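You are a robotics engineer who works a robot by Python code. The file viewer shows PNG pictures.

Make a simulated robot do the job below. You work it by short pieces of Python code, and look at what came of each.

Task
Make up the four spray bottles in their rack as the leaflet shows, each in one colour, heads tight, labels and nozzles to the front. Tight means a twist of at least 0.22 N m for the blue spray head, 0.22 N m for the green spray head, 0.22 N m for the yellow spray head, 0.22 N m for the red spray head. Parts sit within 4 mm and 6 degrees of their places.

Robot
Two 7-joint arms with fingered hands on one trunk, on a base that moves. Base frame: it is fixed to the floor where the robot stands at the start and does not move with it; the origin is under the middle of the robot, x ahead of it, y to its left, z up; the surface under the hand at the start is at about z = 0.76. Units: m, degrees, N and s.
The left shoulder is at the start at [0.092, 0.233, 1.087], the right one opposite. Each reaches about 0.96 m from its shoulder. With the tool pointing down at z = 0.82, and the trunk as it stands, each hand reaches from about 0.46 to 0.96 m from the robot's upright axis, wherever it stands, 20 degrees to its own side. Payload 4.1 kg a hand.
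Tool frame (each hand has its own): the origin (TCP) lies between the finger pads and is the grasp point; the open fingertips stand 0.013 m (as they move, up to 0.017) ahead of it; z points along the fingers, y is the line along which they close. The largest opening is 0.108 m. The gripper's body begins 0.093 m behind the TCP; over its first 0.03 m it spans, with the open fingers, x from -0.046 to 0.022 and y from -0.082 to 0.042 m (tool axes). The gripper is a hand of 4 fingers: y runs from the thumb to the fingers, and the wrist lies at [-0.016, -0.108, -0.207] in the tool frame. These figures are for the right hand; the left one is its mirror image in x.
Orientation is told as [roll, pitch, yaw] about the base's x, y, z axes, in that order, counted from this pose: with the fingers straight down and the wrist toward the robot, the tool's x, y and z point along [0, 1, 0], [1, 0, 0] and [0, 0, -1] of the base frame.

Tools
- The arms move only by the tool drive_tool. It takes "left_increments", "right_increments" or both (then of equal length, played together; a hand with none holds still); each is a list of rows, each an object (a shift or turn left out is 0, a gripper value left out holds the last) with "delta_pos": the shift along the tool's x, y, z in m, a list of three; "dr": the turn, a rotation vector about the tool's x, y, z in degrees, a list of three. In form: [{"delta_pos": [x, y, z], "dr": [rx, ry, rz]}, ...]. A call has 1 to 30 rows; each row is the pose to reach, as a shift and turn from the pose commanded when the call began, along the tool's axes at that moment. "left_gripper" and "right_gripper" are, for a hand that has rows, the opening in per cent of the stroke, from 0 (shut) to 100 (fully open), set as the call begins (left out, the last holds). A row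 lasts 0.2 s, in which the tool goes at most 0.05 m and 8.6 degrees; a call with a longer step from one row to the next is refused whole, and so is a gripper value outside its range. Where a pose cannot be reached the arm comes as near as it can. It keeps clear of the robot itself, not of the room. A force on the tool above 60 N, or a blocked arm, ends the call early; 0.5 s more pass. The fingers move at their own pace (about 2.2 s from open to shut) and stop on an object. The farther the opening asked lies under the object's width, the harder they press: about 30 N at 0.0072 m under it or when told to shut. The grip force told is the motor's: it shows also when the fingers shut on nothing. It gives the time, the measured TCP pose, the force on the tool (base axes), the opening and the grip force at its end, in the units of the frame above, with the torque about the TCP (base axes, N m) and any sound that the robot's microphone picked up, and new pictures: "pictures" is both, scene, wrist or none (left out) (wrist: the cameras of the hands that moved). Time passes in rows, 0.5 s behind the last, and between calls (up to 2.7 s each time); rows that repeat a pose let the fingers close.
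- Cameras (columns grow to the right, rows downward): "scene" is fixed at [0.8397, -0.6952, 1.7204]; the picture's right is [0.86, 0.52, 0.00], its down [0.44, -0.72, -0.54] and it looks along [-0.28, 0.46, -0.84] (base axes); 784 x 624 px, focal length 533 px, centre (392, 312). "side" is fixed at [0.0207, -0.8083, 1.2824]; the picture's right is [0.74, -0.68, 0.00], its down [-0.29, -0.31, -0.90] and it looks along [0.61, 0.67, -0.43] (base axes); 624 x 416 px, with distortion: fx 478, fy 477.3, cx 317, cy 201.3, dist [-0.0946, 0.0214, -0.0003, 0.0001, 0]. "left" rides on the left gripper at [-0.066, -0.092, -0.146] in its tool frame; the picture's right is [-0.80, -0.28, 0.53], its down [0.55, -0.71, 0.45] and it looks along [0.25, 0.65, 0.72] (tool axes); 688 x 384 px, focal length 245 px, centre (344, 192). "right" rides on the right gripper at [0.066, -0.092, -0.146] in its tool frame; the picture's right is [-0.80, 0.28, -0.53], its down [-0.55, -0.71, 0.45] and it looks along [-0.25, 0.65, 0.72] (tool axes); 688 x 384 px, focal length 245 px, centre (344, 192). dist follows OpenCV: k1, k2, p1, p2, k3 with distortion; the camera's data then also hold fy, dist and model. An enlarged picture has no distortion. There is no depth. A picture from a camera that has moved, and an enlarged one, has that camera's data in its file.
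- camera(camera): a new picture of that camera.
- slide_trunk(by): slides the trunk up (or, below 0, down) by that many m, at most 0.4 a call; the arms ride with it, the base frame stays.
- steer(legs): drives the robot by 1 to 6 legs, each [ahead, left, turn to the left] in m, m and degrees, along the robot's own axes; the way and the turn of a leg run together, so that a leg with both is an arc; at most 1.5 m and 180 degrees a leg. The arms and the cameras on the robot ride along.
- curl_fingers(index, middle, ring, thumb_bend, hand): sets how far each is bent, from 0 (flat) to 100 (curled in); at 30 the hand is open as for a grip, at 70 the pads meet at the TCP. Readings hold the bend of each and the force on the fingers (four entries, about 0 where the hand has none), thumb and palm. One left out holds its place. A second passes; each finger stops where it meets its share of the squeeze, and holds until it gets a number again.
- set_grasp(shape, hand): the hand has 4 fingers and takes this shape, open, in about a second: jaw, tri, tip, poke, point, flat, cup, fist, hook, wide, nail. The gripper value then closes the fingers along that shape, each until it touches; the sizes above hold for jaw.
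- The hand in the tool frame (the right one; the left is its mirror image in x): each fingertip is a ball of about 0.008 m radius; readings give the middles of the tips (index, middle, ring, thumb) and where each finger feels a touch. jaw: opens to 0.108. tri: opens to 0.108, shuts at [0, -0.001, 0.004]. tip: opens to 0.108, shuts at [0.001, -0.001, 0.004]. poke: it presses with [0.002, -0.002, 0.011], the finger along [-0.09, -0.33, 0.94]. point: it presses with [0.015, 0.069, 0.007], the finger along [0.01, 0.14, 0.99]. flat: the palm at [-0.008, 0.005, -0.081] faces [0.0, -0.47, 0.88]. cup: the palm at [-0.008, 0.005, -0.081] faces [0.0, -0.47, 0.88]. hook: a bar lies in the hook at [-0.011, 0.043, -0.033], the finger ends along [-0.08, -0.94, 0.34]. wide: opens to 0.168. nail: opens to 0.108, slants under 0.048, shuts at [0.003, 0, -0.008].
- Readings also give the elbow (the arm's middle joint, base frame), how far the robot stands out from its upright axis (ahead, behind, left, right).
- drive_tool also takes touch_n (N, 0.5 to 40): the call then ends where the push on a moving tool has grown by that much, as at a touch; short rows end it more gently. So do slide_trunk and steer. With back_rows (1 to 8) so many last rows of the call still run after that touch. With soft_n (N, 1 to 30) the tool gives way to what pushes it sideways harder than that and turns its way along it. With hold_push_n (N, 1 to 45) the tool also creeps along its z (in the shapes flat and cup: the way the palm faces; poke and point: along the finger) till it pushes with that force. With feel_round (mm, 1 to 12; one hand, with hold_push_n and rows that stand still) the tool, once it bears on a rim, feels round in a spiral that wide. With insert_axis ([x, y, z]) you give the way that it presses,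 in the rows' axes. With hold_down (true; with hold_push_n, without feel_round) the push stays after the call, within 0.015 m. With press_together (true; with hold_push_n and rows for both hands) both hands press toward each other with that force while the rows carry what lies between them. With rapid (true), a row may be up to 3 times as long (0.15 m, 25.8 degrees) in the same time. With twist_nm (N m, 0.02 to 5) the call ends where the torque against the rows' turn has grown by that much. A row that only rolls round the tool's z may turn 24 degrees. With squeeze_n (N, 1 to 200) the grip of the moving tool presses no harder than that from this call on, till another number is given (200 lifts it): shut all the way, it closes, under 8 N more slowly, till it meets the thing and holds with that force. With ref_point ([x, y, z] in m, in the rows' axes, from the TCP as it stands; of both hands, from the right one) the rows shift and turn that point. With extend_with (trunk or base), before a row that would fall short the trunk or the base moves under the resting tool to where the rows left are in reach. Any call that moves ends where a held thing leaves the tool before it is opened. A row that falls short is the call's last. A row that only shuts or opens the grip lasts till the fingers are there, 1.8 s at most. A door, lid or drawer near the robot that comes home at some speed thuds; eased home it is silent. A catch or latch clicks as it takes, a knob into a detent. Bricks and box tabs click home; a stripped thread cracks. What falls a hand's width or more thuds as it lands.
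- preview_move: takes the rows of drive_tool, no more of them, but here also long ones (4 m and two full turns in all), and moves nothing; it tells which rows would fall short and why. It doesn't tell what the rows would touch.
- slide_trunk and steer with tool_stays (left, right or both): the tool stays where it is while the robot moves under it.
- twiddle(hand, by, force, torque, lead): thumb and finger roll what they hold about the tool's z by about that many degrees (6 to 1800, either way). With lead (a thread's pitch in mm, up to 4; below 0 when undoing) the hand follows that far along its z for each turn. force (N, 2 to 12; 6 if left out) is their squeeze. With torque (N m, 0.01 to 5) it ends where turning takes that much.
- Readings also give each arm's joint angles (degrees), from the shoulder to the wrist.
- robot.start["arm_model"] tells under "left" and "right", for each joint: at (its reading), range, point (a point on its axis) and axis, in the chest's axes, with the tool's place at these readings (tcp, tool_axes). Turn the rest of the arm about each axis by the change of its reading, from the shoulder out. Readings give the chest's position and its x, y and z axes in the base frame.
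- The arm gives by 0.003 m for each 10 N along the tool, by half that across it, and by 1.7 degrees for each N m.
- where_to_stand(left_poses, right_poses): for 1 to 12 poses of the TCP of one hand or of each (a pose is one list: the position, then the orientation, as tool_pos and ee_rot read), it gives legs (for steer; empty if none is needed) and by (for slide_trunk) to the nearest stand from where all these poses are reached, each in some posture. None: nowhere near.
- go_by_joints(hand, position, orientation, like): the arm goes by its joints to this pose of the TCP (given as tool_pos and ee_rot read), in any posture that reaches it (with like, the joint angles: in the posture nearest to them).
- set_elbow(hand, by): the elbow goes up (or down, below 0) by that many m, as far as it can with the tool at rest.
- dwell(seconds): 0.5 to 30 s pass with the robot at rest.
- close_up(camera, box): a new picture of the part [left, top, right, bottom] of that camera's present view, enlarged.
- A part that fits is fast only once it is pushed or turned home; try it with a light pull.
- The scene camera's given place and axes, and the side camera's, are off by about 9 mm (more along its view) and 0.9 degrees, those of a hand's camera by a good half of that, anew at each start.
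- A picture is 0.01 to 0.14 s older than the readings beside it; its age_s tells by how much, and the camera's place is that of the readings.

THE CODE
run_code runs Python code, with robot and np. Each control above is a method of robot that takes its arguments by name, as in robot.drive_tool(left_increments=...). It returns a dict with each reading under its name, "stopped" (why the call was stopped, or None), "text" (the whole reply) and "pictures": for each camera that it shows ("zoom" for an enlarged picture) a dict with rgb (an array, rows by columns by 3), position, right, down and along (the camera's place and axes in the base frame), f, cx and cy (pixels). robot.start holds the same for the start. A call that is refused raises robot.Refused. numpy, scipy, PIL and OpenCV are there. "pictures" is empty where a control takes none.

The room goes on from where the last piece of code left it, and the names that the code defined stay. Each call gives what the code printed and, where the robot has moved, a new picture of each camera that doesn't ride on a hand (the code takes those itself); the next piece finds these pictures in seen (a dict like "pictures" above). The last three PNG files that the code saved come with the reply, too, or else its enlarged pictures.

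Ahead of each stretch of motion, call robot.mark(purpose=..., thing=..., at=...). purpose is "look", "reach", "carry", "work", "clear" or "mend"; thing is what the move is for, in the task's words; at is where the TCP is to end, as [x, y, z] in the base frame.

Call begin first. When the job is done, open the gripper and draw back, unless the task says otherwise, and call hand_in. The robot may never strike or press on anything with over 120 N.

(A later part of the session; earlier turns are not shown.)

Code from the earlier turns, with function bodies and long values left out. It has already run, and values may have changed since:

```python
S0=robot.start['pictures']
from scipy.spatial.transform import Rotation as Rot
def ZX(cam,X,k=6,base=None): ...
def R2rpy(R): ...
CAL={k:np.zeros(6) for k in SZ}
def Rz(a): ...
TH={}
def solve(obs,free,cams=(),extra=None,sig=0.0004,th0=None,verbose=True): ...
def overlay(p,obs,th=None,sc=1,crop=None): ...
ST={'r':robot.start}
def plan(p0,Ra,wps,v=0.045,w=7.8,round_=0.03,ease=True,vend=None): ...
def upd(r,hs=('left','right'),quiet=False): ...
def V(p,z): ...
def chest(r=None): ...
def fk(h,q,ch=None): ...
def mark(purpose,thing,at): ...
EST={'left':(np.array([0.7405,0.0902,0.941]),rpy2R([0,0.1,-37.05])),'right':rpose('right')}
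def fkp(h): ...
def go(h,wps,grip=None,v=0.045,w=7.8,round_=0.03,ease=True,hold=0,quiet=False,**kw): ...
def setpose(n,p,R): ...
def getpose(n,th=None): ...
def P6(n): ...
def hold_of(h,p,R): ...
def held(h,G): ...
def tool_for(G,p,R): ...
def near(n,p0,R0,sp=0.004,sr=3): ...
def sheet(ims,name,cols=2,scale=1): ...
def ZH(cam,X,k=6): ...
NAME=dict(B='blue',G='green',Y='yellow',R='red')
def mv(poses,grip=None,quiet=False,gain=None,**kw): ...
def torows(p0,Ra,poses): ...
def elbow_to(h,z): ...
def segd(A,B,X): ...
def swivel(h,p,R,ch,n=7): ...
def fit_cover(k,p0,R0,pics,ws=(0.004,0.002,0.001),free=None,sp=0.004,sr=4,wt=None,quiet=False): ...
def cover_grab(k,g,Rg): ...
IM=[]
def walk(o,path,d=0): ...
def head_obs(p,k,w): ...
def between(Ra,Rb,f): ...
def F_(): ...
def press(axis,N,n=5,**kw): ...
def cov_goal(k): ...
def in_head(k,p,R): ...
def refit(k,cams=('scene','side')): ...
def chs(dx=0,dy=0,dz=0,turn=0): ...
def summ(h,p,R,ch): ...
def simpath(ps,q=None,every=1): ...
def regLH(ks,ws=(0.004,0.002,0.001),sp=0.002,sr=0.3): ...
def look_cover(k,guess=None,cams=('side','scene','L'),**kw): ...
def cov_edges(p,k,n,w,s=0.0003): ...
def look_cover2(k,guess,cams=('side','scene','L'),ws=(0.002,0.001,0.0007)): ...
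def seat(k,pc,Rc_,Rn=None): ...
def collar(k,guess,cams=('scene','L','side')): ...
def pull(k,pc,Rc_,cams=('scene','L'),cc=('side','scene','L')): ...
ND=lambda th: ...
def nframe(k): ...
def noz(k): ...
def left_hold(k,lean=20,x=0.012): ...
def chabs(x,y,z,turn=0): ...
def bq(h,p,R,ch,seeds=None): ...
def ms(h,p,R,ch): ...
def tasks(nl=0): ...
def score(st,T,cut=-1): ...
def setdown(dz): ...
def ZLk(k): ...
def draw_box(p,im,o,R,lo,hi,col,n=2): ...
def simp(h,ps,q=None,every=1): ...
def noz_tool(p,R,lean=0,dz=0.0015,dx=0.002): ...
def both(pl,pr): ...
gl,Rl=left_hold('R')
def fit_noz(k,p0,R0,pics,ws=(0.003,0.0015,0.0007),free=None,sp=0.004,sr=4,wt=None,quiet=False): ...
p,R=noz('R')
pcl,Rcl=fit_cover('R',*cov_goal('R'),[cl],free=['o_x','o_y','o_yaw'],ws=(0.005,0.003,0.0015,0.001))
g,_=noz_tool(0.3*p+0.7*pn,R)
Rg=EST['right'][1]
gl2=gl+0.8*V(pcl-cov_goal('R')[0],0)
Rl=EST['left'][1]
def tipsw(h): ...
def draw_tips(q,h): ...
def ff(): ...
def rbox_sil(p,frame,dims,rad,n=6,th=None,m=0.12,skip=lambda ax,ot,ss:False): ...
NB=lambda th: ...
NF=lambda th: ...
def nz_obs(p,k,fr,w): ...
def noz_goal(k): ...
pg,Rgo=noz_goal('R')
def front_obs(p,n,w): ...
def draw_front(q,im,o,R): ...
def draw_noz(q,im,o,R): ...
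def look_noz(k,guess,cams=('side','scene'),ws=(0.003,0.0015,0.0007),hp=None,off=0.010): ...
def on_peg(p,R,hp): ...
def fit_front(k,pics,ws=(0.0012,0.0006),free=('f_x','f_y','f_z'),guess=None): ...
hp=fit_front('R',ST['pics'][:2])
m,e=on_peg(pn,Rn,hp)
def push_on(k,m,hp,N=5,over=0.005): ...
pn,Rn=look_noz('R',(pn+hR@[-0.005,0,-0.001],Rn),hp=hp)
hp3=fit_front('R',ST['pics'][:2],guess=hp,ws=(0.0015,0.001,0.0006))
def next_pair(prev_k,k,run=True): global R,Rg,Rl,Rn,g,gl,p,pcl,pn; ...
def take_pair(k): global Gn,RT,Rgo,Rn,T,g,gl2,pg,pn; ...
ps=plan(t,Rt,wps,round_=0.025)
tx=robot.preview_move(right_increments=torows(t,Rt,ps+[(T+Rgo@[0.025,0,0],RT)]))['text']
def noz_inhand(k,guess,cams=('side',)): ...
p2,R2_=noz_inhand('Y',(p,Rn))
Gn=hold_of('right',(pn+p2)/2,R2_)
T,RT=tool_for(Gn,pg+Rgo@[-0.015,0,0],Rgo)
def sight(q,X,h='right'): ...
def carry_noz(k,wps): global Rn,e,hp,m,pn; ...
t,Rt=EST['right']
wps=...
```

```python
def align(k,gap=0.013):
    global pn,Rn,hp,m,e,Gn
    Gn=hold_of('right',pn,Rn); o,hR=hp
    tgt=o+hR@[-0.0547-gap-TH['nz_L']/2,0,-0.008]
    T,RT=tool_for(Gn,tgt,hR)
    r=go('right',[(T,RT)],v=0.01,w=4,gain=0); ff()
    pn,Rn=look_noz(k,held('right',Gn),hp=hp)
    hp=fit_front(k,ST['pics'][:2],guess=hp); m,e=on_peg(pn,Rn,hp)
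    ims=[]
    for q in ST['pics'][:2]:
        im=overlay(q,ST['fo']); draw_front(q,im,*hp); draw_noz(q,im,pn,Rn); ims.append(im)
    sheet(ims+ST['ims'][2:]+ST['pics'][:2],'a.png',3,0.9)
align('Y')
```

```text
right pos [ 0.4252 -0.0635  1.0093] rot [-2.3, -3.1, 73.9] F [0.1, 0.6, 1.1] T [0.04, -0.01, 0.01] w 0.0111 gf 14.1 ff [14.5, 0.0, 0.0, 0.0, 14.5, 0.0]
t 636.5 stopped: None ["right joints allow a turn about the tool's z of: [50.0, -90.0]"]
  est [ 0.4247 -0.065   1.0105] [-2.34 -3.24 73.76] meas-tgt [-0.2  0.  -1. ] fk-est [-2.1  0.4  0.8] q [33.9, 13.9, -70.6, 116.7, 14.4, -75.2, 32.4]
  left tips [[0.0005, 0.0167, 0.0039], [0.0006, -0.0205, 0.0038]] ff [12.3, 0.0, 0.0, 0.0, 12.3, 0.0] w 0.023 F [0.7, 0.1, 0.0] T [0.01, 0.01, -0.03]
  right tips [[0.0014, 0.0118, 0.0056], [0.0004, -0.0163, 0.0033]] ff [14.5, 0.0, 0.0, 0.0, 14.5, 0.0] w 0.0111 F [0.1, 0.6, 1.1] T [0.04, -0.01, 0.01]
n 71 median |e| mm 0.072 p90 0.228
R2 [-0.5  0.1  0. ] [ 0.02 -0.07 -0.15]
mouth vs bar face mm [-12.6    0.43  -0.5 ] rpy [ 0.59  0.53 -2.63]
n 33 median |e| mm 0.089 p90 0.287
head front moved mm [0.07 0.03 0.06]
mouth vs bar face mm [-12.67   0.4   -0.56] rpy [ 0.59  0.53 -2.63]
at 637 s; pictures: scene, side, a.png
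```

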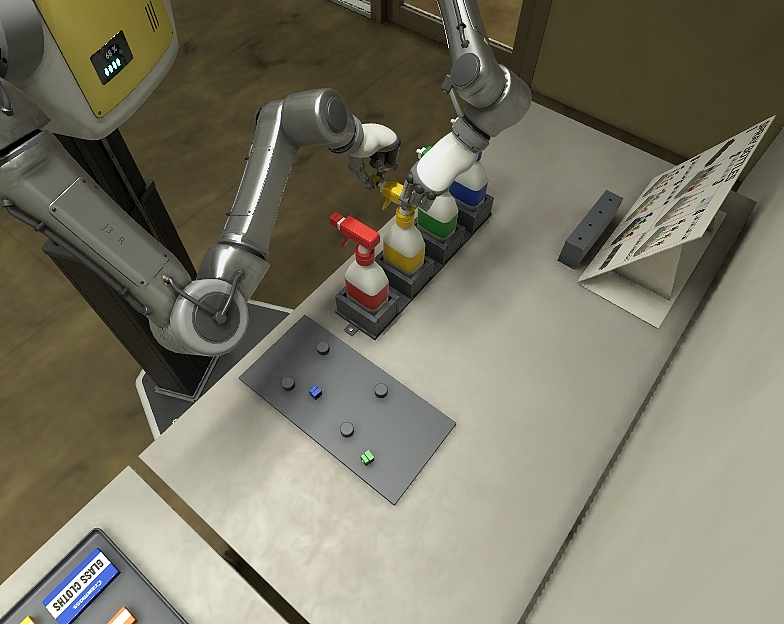

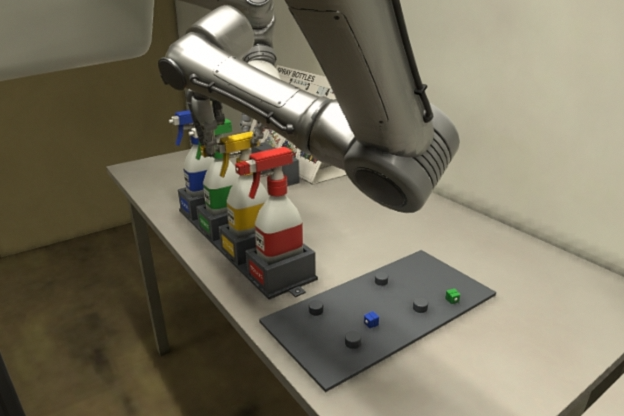

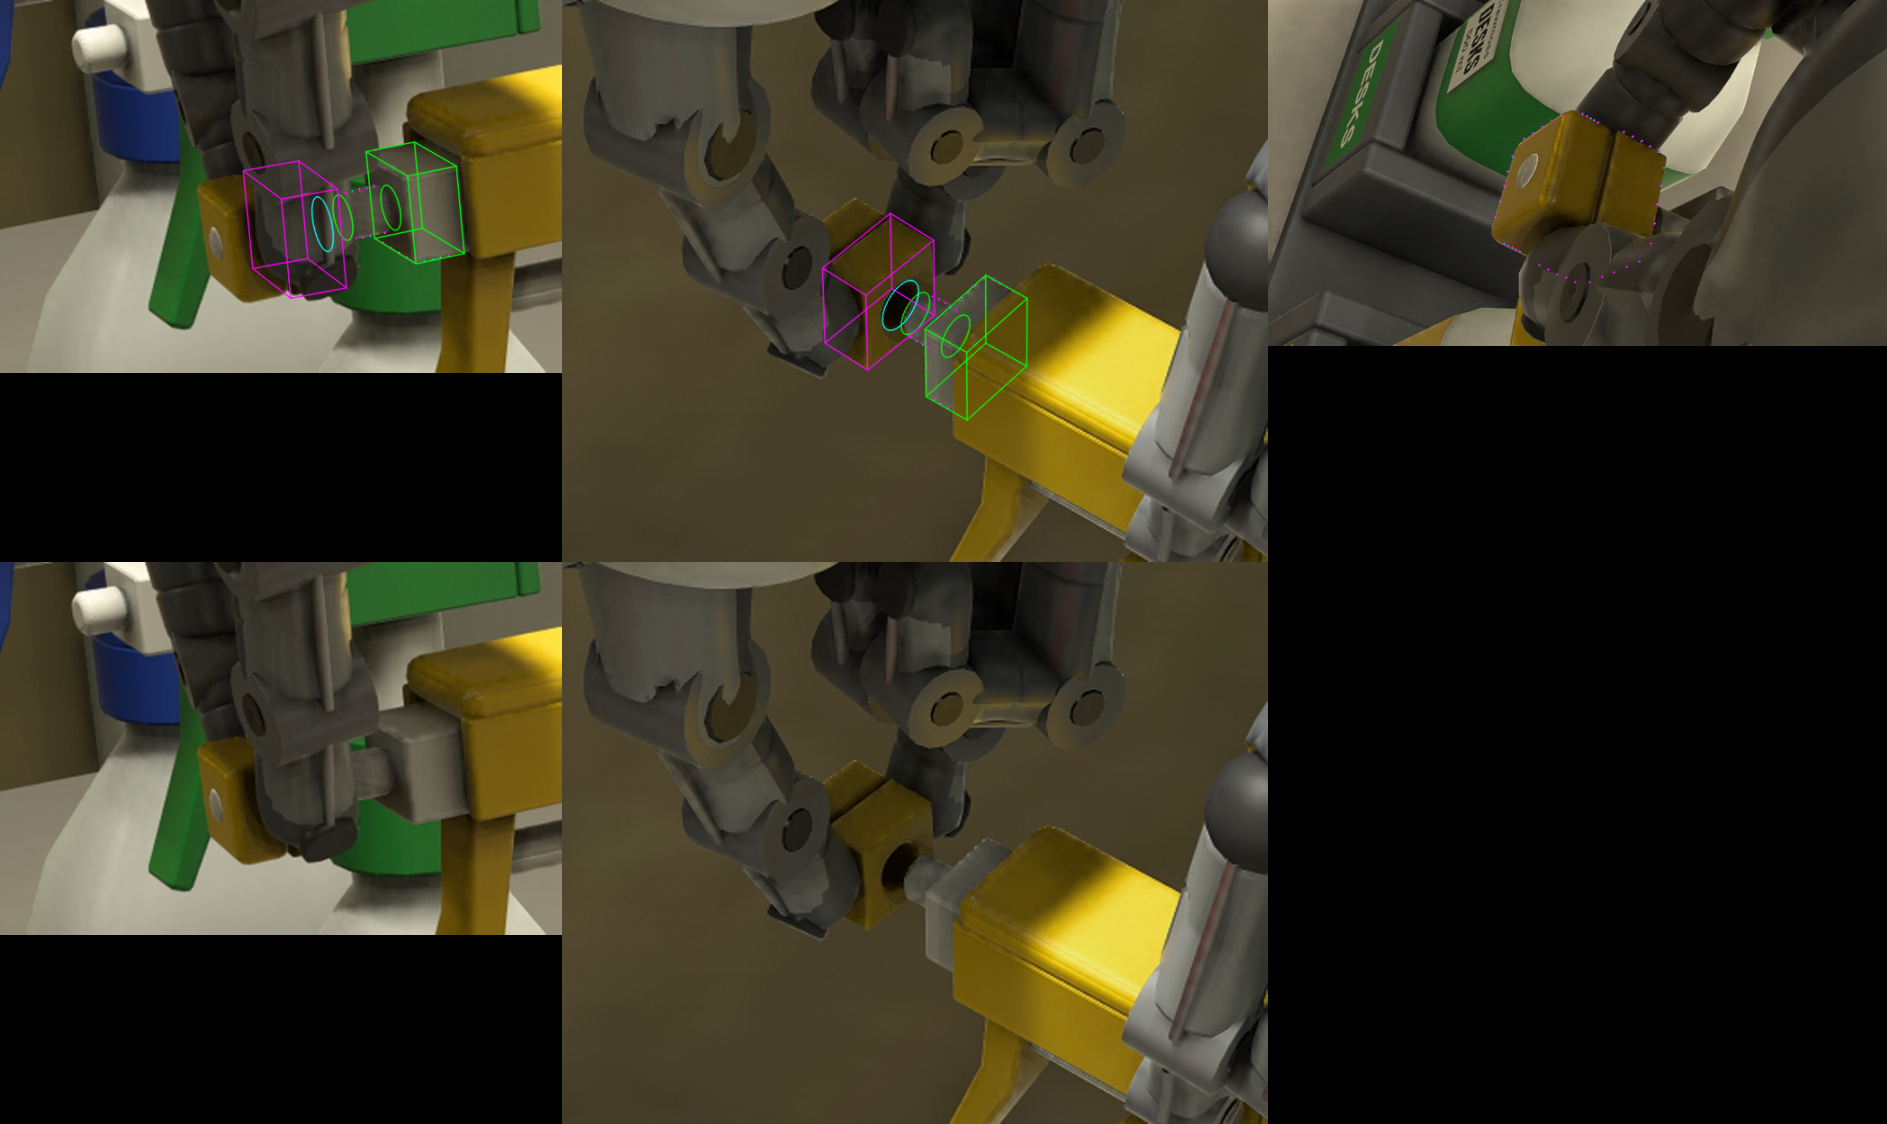

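```python
def push_on(k,m,hp,over=0.009,N=13):
    global pn,Rn,hp3
    t,Rt=EST['right']; hR=hp[1]; cor=hR@[0,-m[1],-m[2]]; D=-m[0]
    mark('work',NAME[k]+' nozzle',t+cor+hR@[D,0,0])
    gaps=[x for x in(0.0135,0.0115) if x<D-0.0005]+[0.0095,0.0075,0.0055,0.0035,0.0015]+list(-np.arange(0.0005,over+1e-4,0.0017))
    ps=[(t+cor+hR@[D-x,0,0],Rt) for x in gaps]; f0=fkp('right')
    r=mv({'right':ps},touch_n=N,gain=0); ff(); d=fkp('right')-f0; print('fk moved',(hR.T@d*1000).round(1))
    snap='snap' in r['text']
    pn,Rn=look_noz(k,(pn+d-hR@[0.001,0,0],Rn),hp=hp); sheet(ST['ims']+ST['pics'][:2],'a.png',3,0.8)
    if not snap or r['stopped']: return False
    t,Rt=EST['right']; back=-gaps[-1]+0.002
    ps=[(t+hR@[-x,0,0],Rt) for x in (0.004,0.008,back-0.0005,back,back)]
    r=mv({'right':ps},gain=0); ff()
    pn,Rn=look_noz(k,(hp[0]+hR@[-0.0547-0.0015-0.0094,0,-0.008],Rn),hp=hp)
    hp3=fit_front(k,ST['pics'][:2],guess=hp,ws=(0.0015,0.001,0.0006)); on_peg(pn,Rn,hp3)
    sheet(ST['ims']+ST['pics'][:2],'b.png',3,0.8); return True
print(push_on('Y',m,hp))
```

```text
right pos [ 0.4415 -0.0669  1.0107] rot [-1.9, -3.1, 74.1] F [-10.3, 1.9, 2.4] T [0.01, 0.04, 0.05] w 0.0119 gf 14.4 ff [14.5, 0.1, 0.0, 0.0, 15.1, 0.0]
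t 639.4 stopped: None ["right joints allow a turn about the tool's z of: [60.0, -90.0]", 'heard: pop, snap']
  est [ 0.4462 -0.0681  1.0111] [-2.34 -3.24 73.76] meas-tgt [-4.8  0.3 -0.2] fk-est [-7.7  0.7  2.3] q [34.9, 15.1, -69.0, 115.9, 17.1, -73.7, 31.0]
SOUND ['heard: pop, snap']
  left tips [[0.0005, 0.0167, 0.0039], [0.0006, -0.0205, 0.0038]] ff [12.3, 0.1, 0.0, 0.0, 12.1, 0.0] w 0.0231 F [8.5, -0.7, -0.9] T [0.01, -0.01, -0.05]
  right tips [[0.0011, 0.0115, 0.0034], [0.0004, -0.0163, 0.0033]] ff [14.5, 0.1, 0.0, 0.0, 15.1, 0.0] w 0.0119 F [-10.3, 1.9, 2.4] T [0.01, 0.04, 0.05]
fk moved [16.1 -0.8  2.1]
n 45 median |e| mm 0.049 p90 0.195
R2 [ 1.9 -0.9 -8.3] [-0.    0.08 -0.01]
mouth vs bar face mm [ 3.29 -0.5   1.7 ] rpy [ 2.2   1.   -2.13]
right pos [ 0.4352 -0.065   1.0107] rot [-2.2, -3.0, 74.0] F [-0.2, 1.5, -0.1] T [0.02, -0.01, 0.08] w 0.0111 gf 14.3 ff [13.6, 0.0, 0.1, 0.0, 12.7, 0.0]
t 640.9 stopped: None ["right joints allow a turn about the tool's z of: [60.0, -90.0]"]
  est [ 0.4353 -0.0667  1.0111] [-2.34 -3.24 73.76] meas-tgt [-0.2  0.4 -0.8] fk-est [-2.6  0.2  1.5] q [34.4, 14.6, -69.6, 116.2, 15.8, -74.3, 31.5]
  left tips [[0.0005, 0.0167, 0.0039], [0.0006, -0.0205, 0.0038]] ff [13.0, 0.1, 0.0, 0.0, 12.3, 0.0] w 0.023 F [-0.2, 0.2, 0.8] T [-0.02, 0.03, 0.0]
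  right tips [[0.0016, 0.0118, 0.0047], [0.0004, -0.0163, 0.0033]] ff [13.6, 0.0, 0.1, 0.0, 12.7, 0.0] w 0.0111 F [-0.2, 1.5, -0.1] T [0.02, -0.01, 0.08]
n 66 median |e| mm 0.066 p90 0.172
R2 [-0.4  0.3 -0.1] [ 0.02 -0.04 -0.14]
mouth vs bar face mm [-1.48 -0.42  0.08] rpy [ 0.52  0.61 -3.8 ]
n 19 median |e| mm 0.111 p90 0.348
head front moved mm [ 0.02 -0.61  0.29]
mouth vs bar face mm [-1.49  0.19 -0.21] rpy [ 0.52  0.61 -3.8 ]
True
at 641 s; pictures: scene, side, a.png, b.png
```

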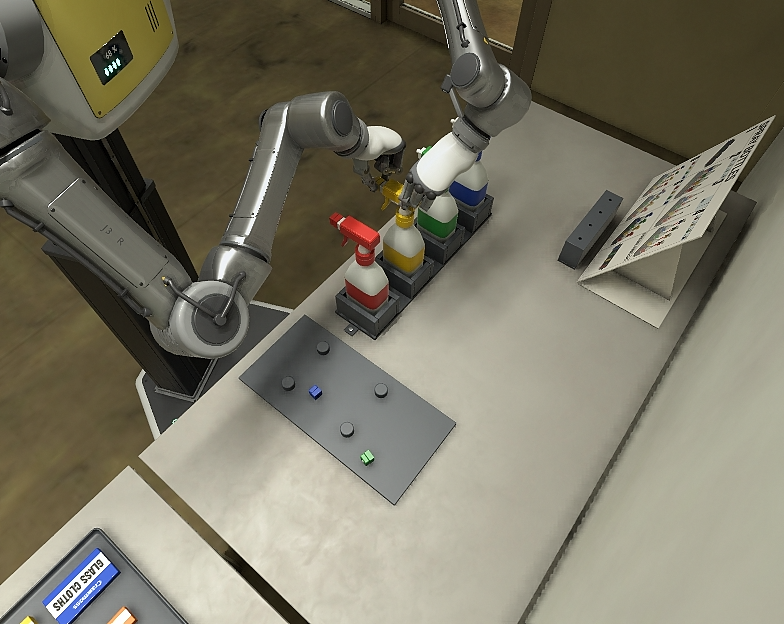

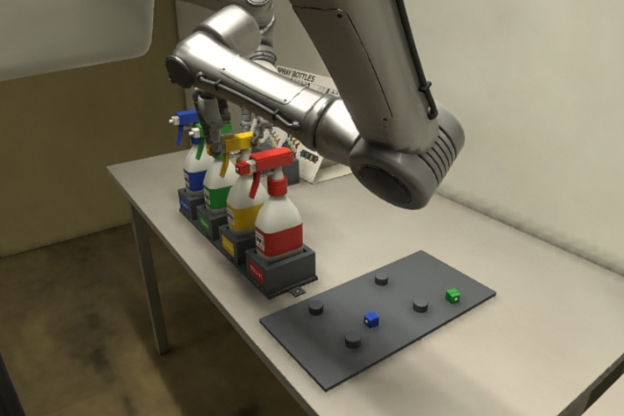

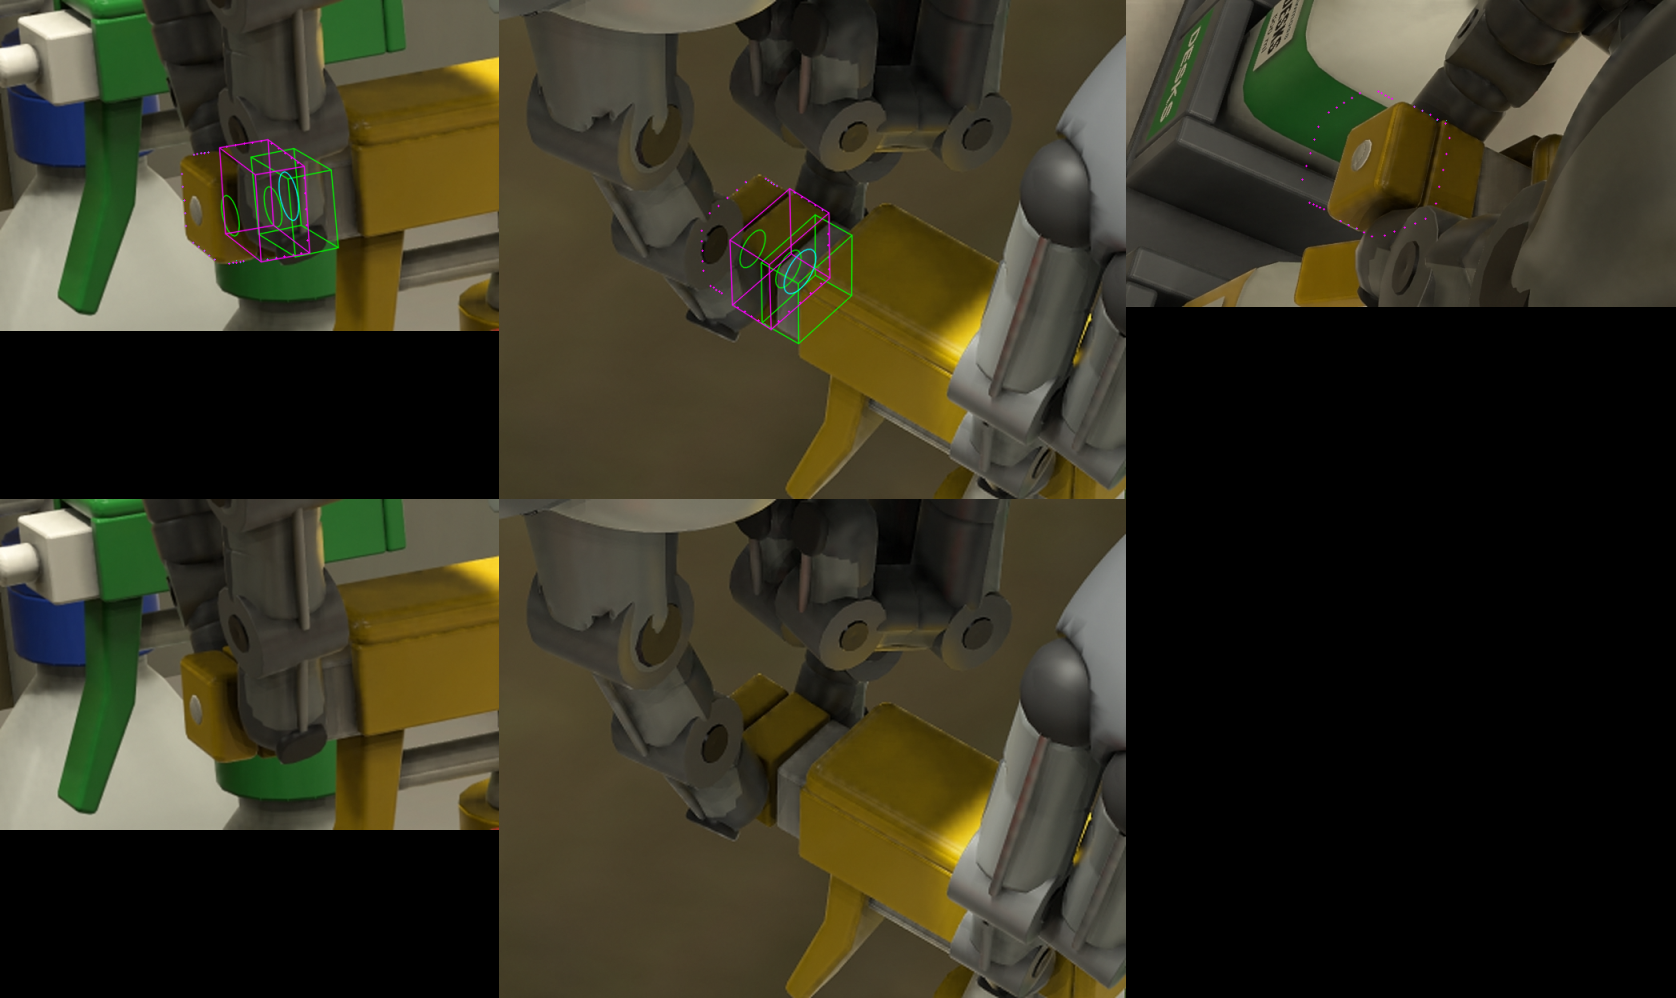

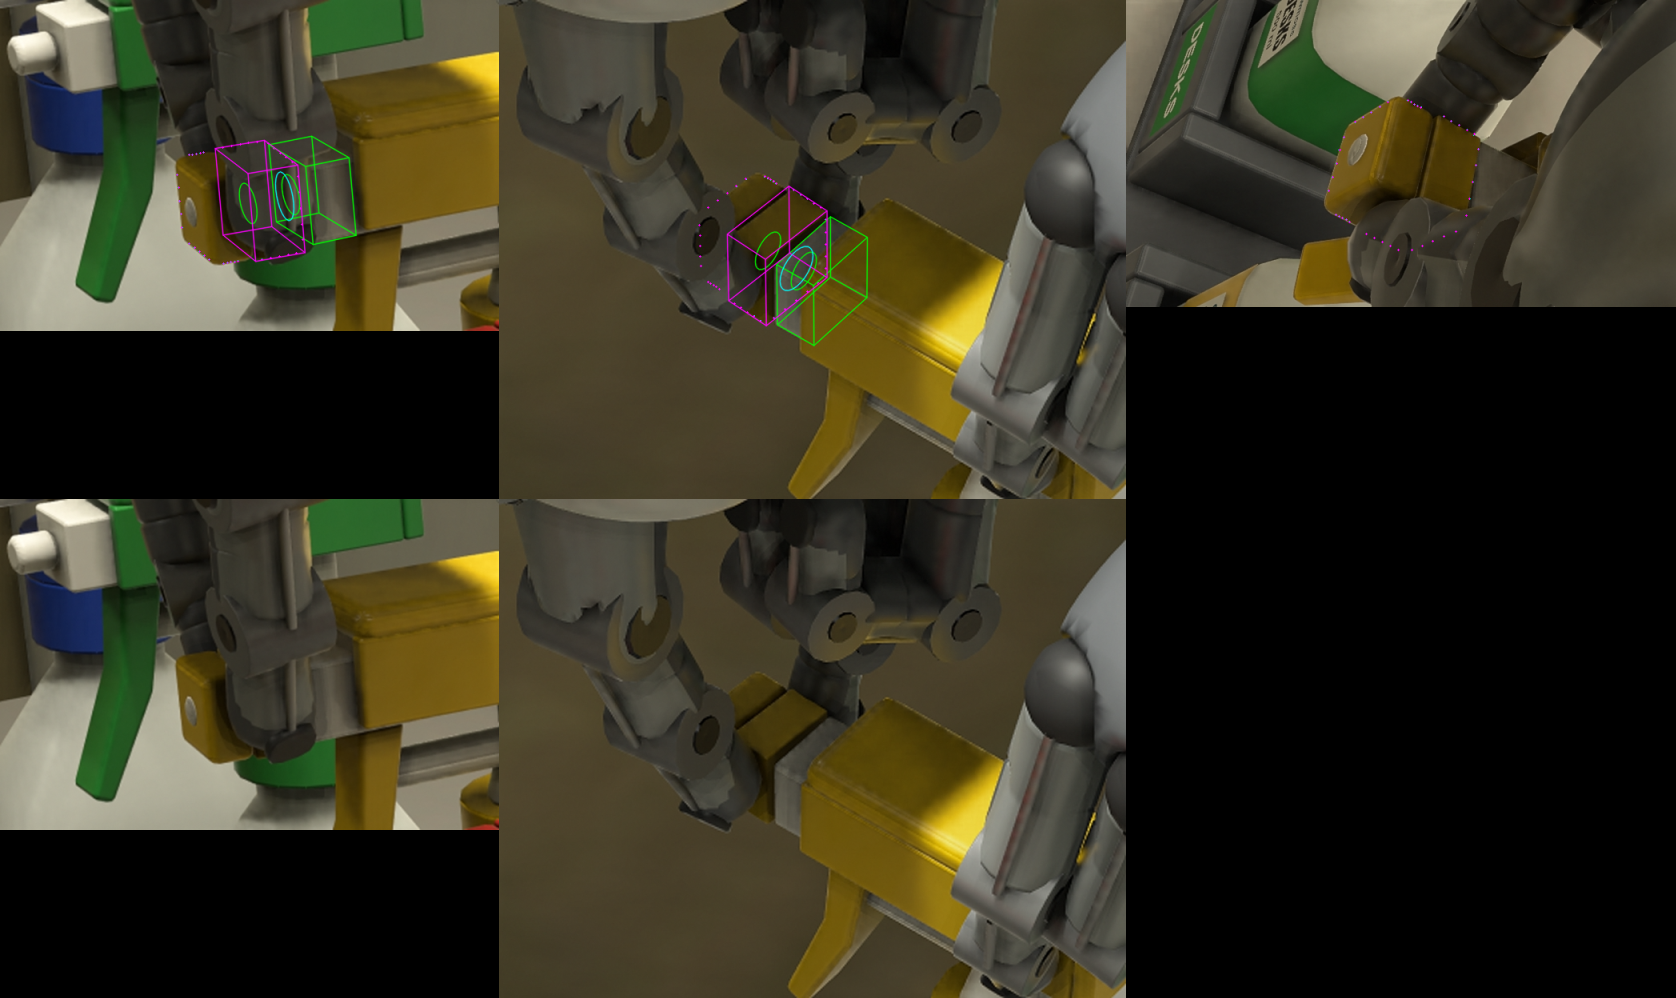

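```python
def more_pull(k,x=0.0022):
    global pn,Rn,hp3
    t,Rt=EST['right']; hR=hp[1]
    r=mv({'right':[(t+hR@[-x,0,0],Rt)]*3},gain=0,quiet=True); ff()
    pn,Rn=look_noz(k,(pn+hR@[-x/2,0,0],Rn),hp=hp)
    hp3=fit_front(k,ST['pics'][:2],guess=(hp3[0]+hR@[-x/2,0,0],hR),ws=(0.001,0.0006)); on_peg(pn,Rn,hp3)
    sheet(ST['pics'],'c.png',3,0.9)
more_pull('Y')
```

```text
left tips [[0.0005, 0.0167, 0.0039], [0.0006, -0.0205, 0.0038]] ff [12.9, 0.1, 0.0, 0.0, 12.5, 0.0] w 0.023 F [-1.8, 0.5, 1.0] T [0.01, 0.05, 0.01]
  right tips [[0.0008, 0.0128, 0.0048], [0.0004, -0.0163, 0.0033]] ff [13.5, 0.1, 0.0, 0.0, 12.6, 0.1] w 0.0115 F [1.9, 1.1, -1.0] T [-0.01, 0.0, 0.07]
n 66 median |e| mm 0.077 p90 0.177
R2 [-0.5  0.2  0.8] [-0.06 -0.01 -0.14]
mouth vs bar face mm [-3.29  0.09 -0.58] rpy [ 0.91  1.52 -3.12]
n 24 median |e| mm 0.148 p90 0.454
head front moved mm [-0.53 -0.05  0.16]
mouth vs bar face mm [-1.67  0.75 -1.04] rpy [ 0.91  1.52 -3.12]
at 642 s; pictures: scene, side, c.png
```

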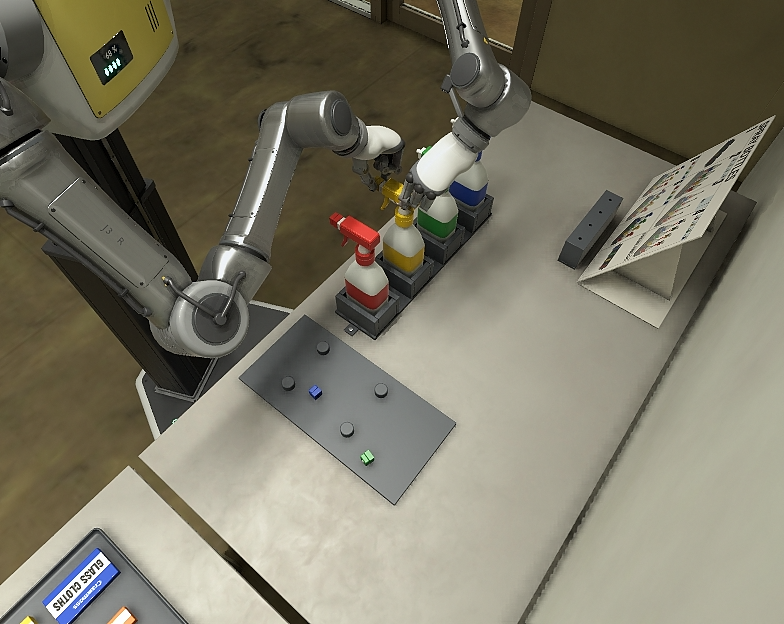

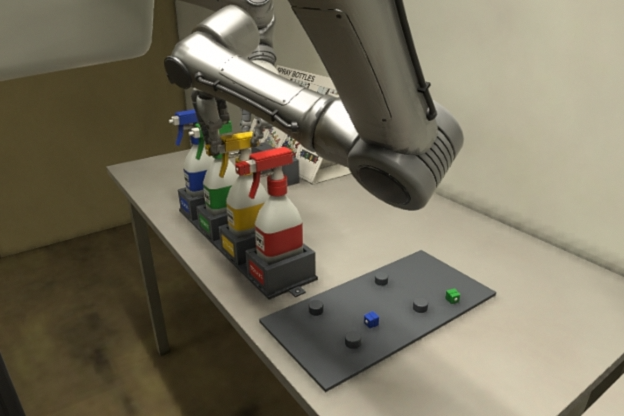

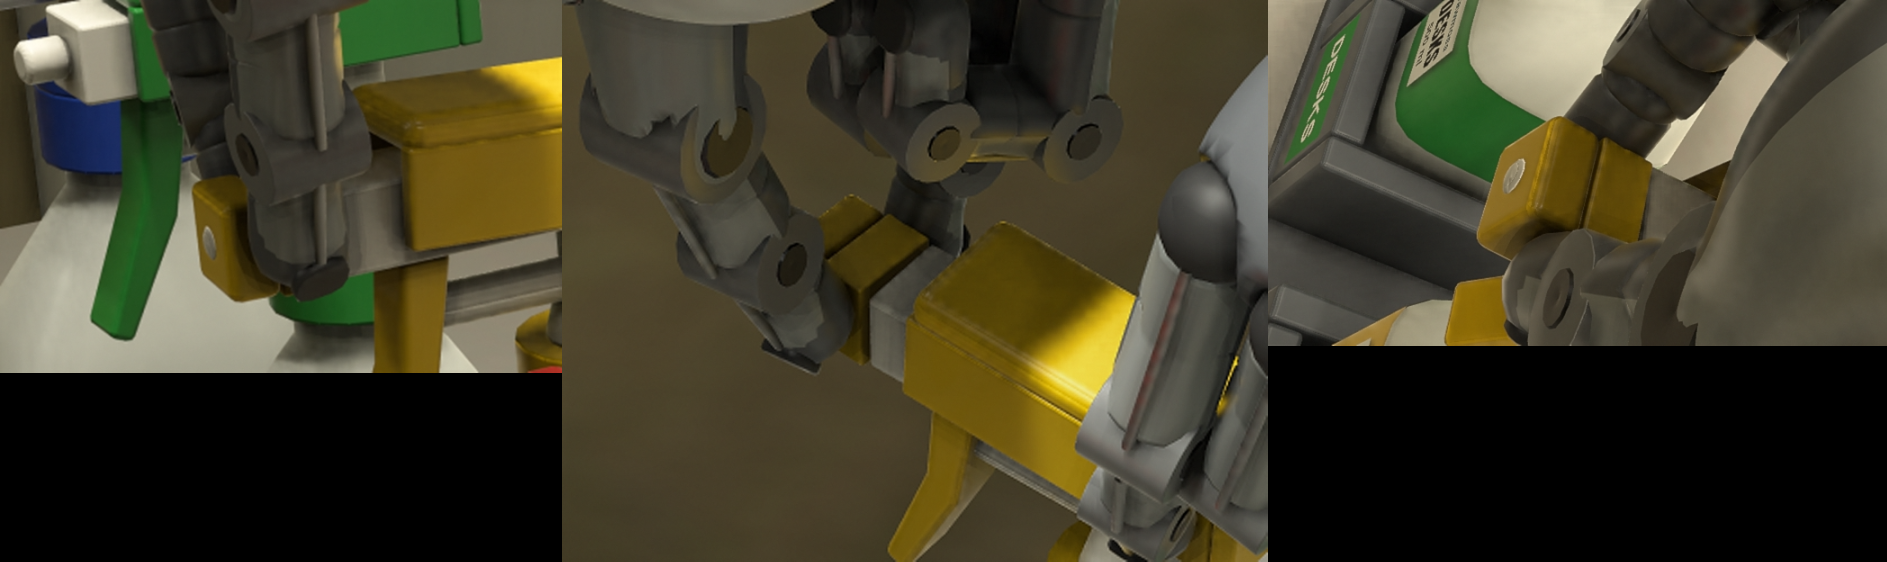

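```python
def next_pair(prev_k,k,run=True):
    global g,Rg,gl,Rl,p,R,pn,Rn,pcl
    p,R=noz(k); g,Rg=noz_tool(p,R,dx=0.003); Rg=Rz(-2.5)@Rg; gl,Rl=left_hold(k)
    t,Rt=EST['right']; tl,Rtl=EST['left']; hR=noz_goal(prev_k)[1]
    a0=t+hR@[-0.012,-0.004,0.032]
    w=[(a0,Rt),(a0+hR@[0,-0.05,0.02],between(Rt,Rg,0.05)),(np.array([0.46,-0.27,1.06]),between(Rt,Rg,0.3)),(g+[-0.3*(g[0]-0.48),0.02,0.13],between(Rt,Rg,0.9)),(g+[0,0,0.03],Rg)]
    pr=plan(t,Rt,w,round_=0.02)
    pl=plan(tl,Rtl,[(tl+[0.004,0,0.042],Rtl),(gl+[0.004,-0.01,0.044],Rl),(gl+[0.004,0,0.033],Rl)],v=0.03,round_=0.015)
    tx=both(pl,pr+[(g,Rg)]); print(len(pr),len(pl),tx[:100]); simp('right',pr+[(g,Rg)],every=3); simp('left',pl+[(gl,Rl)],every=4)
    if not run: return
    assert tx.startswith('every')
    mark('clear',NAME[prev_k]+' nozzle',a0)
    mv({'left':[EST['left']]*2,'right':[EST['right']]*2},{'left':39,'right':30},quiet=True); ff()
    mark('reach',NAME[k]+' nozzle',g)
    r=mv({'left':pl,'right':pr})
    IM.clear()
    c=ZH('right',p,5); pn,Rn=fit_noz(k,p,R,[c],free=['o_x','o_y','o_yaw'])
    cl=ZH('left',cov_goal(k)[0]+[-0.01,0,-0.01],2.5); pcl,Rcl=fit_cover(k,*cov_goal(k),[cl],free=['o_x','o_y','o_yaw'],ws=(0.005,0.003,0.0015,0.001))
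    X=noz_goal(prev_k)[0]+[0.015,0,0]
    sheet([c,cl,ZX('side',X,8),ZX('scene',X,8)]+IM,'a.png',3,0.8)
def check_noz(k):
    gs=noz_goal(k); X=gs[0]+gs[1]@[0.012,0,0]; pics=[ZX(c,X,12) for c in('side','scene')]
    p_,R_=fit_noz(k,*gs,pics,sp=0.003,sr=5,quiet=True,ws=(0.003,0.0015,0.0007,0.0005))
    h=fit_front(k,pics,guess=(p_+gs[1]@[0.0547+0.0094+0.0005,0,0.008],gs[1]),ws=(0.0015,0.001,0.0006)); on_peg(p_,R_,h)
    ims=[]
    for q in pics:
        im=overlay(q,ST['fo']); draw_front(q,im,*h); draw_noz(q,im,p_,R_); ims.append(im)
    return pics+ims
next_pair('Y','G')
sheet(check_noz('Y')+check_noz('R'),'b.png',4,0.62)
```

```text
16 8 every row is in reach
left fingertips at the last pose, as now bent (base frame): [[0.526, 0.025, 1.
r [ 0.426 -0.069  1.03 ] [ 35.  15. -69. 119.  16. -77.  32.] 0.0 [ 0.42 -0.5   1.11] 0.107
r [ 0.432 -0.178  1.062] [ 34.  33. -64. 136.  31. -74.  22.] 0.0 [ 0.45 -0.62  1.15] 0.151
r [ 0.479 -0.293  1.04 ] [ 35.  56. -60. 136.  62. -55. -11.] 0.0 [ 0.46 -0.74  1.25] 0.183
r [ 0.546 -0.375  0.97 ] [ 38.  59. -59. 115.  94. -60. -63.] 0.0 [ 0.47 -0.75  1.27] 0.204
r [ 0.612 -0.446  0.891] [  41.   51.  -61.   87.  102.  -77. -101.] 0.0 [ 0.48 -0.7   1.25] 0.254
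r [ 0.653 -0.462  0.813] [  44.   37.  -64.   57.  100.  -82. -123.] 0.0 [ 0.5  -0.62  1.21] 0.282
r [ 0.653 -0.462  0.783] [  44.   32.  -64.   46.  100.  -81. -129.] 0.0 [ 0.5  -0.59  1.19] 0.286
l [ 0.511 -0.077  1.023] [ 69.  43. -82.  92. 123. -67. -58.] 0.0 [0.35 0.19 1.35] 0.103
l [ 0.524 -0.006  1.054] [ 71.  48. -80.  87. 126. -76. -66.] 0.0 [0.33 0.21 1.37] 0.131
l [0.526 0.041 1.011] [ 67.  47. -80.  78. 125. -79. -74.] 0.0 [0.33 0.21 1.35] 0.093
  left tips [[-0.0004, 0.0285, 0.0042], [0.0021, -0.03, 0.0025]] ff [0.0, 0.0, 0.0, 0.0, 0.0, 0.0] w 0.0437 F [-0.5, 0.0, 0.0] T [-0.01, 0.0, 0.01]
  right tips [[-0.0004, 0.0238, 0.0045], [-0.0015, -0.0242, 0.0026]] ff [0.0, 0.0, 0.0, 0.0, 0.1, 0.0] w 0.0319 F [0.2, -1.1, -0.2] T [0.01, 0.02, 0.02]
left pos [0.5307 0.042  1.0447] rot [-19.9, 0.1, -98.8] F [0.7, 0.0, 0.3] T [-0.01, -0.01, -0.01] w 0.0437 gf 0.1 ff [0.1, 0.0, 0.0, 0.0, 0.0, 0.1]
right pos [ 0.6537 -0.4615  0.8135] rot [0.0, 0.0, 154.7] F [-0.3, -0.2, 0.7] T [-0.01, 0.0, 0.0] w 0.0319 gf 0.1 ff [0.0, 0.0, 0.0, 0.0, 0.0, 0.0]
t 648.8 stopped: None ["left joints allow a turn about the tool's z of: [110.0, -220.0]", "right joints allow a turn about the tool's z of: [80.0, -90.0]"]
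  est [0.5304 0.0416 1.0442] [-19.99   0.08 -98.86] meas-tgt [1.5 0.4 0.1] fk-est [-1.4 -0.2  4.2] q [69.4, 49.2, -79.7, 80.7, 126.7, -79.9, -72.1]
  est [ 0.6531 -0.4617  0.8132] [ -0.02   0.02 154.72] meas-tgt [1.1 0.2 0.1] fk-est [-1.3 -0.5  3.6] q [44.5, 38.3, -65.8, 58.4, 101.9, -80.1, -121.9]
n 39 median |e| mm 0.051 p90 0.139
nozzle [ 0.6512 -0.4659  0.778 ] rpy [ 0.    0.   67.47] vs guess [-0.8 -1.2  0. ]
n 25 median |e| mm 0.222 p90 0.458
cover [0.5018 0.0467 1.0178] rpy [ 0.    0.   -9.59] vs guess [-0.9  1.1  0. ]
n 28 median |e| mm 0.134 p90 0.439
head front moved mm [ 1.03 -0.67  0.01]
mouth vs bar face mm [-1.56  0.07 -0.08] rpy [ 1.44  0.42 -3.64]
n 30 median |e| mm 0.131 p90 0.320
head front moved mm [ 0.13  0.19 -0.17]
mouth vs bar face mm [-0.64 -0.13  0.11] rpy [-0.99  0.35  0.35]
at 649 s; pictures: scene, side, a.png, b.png
```

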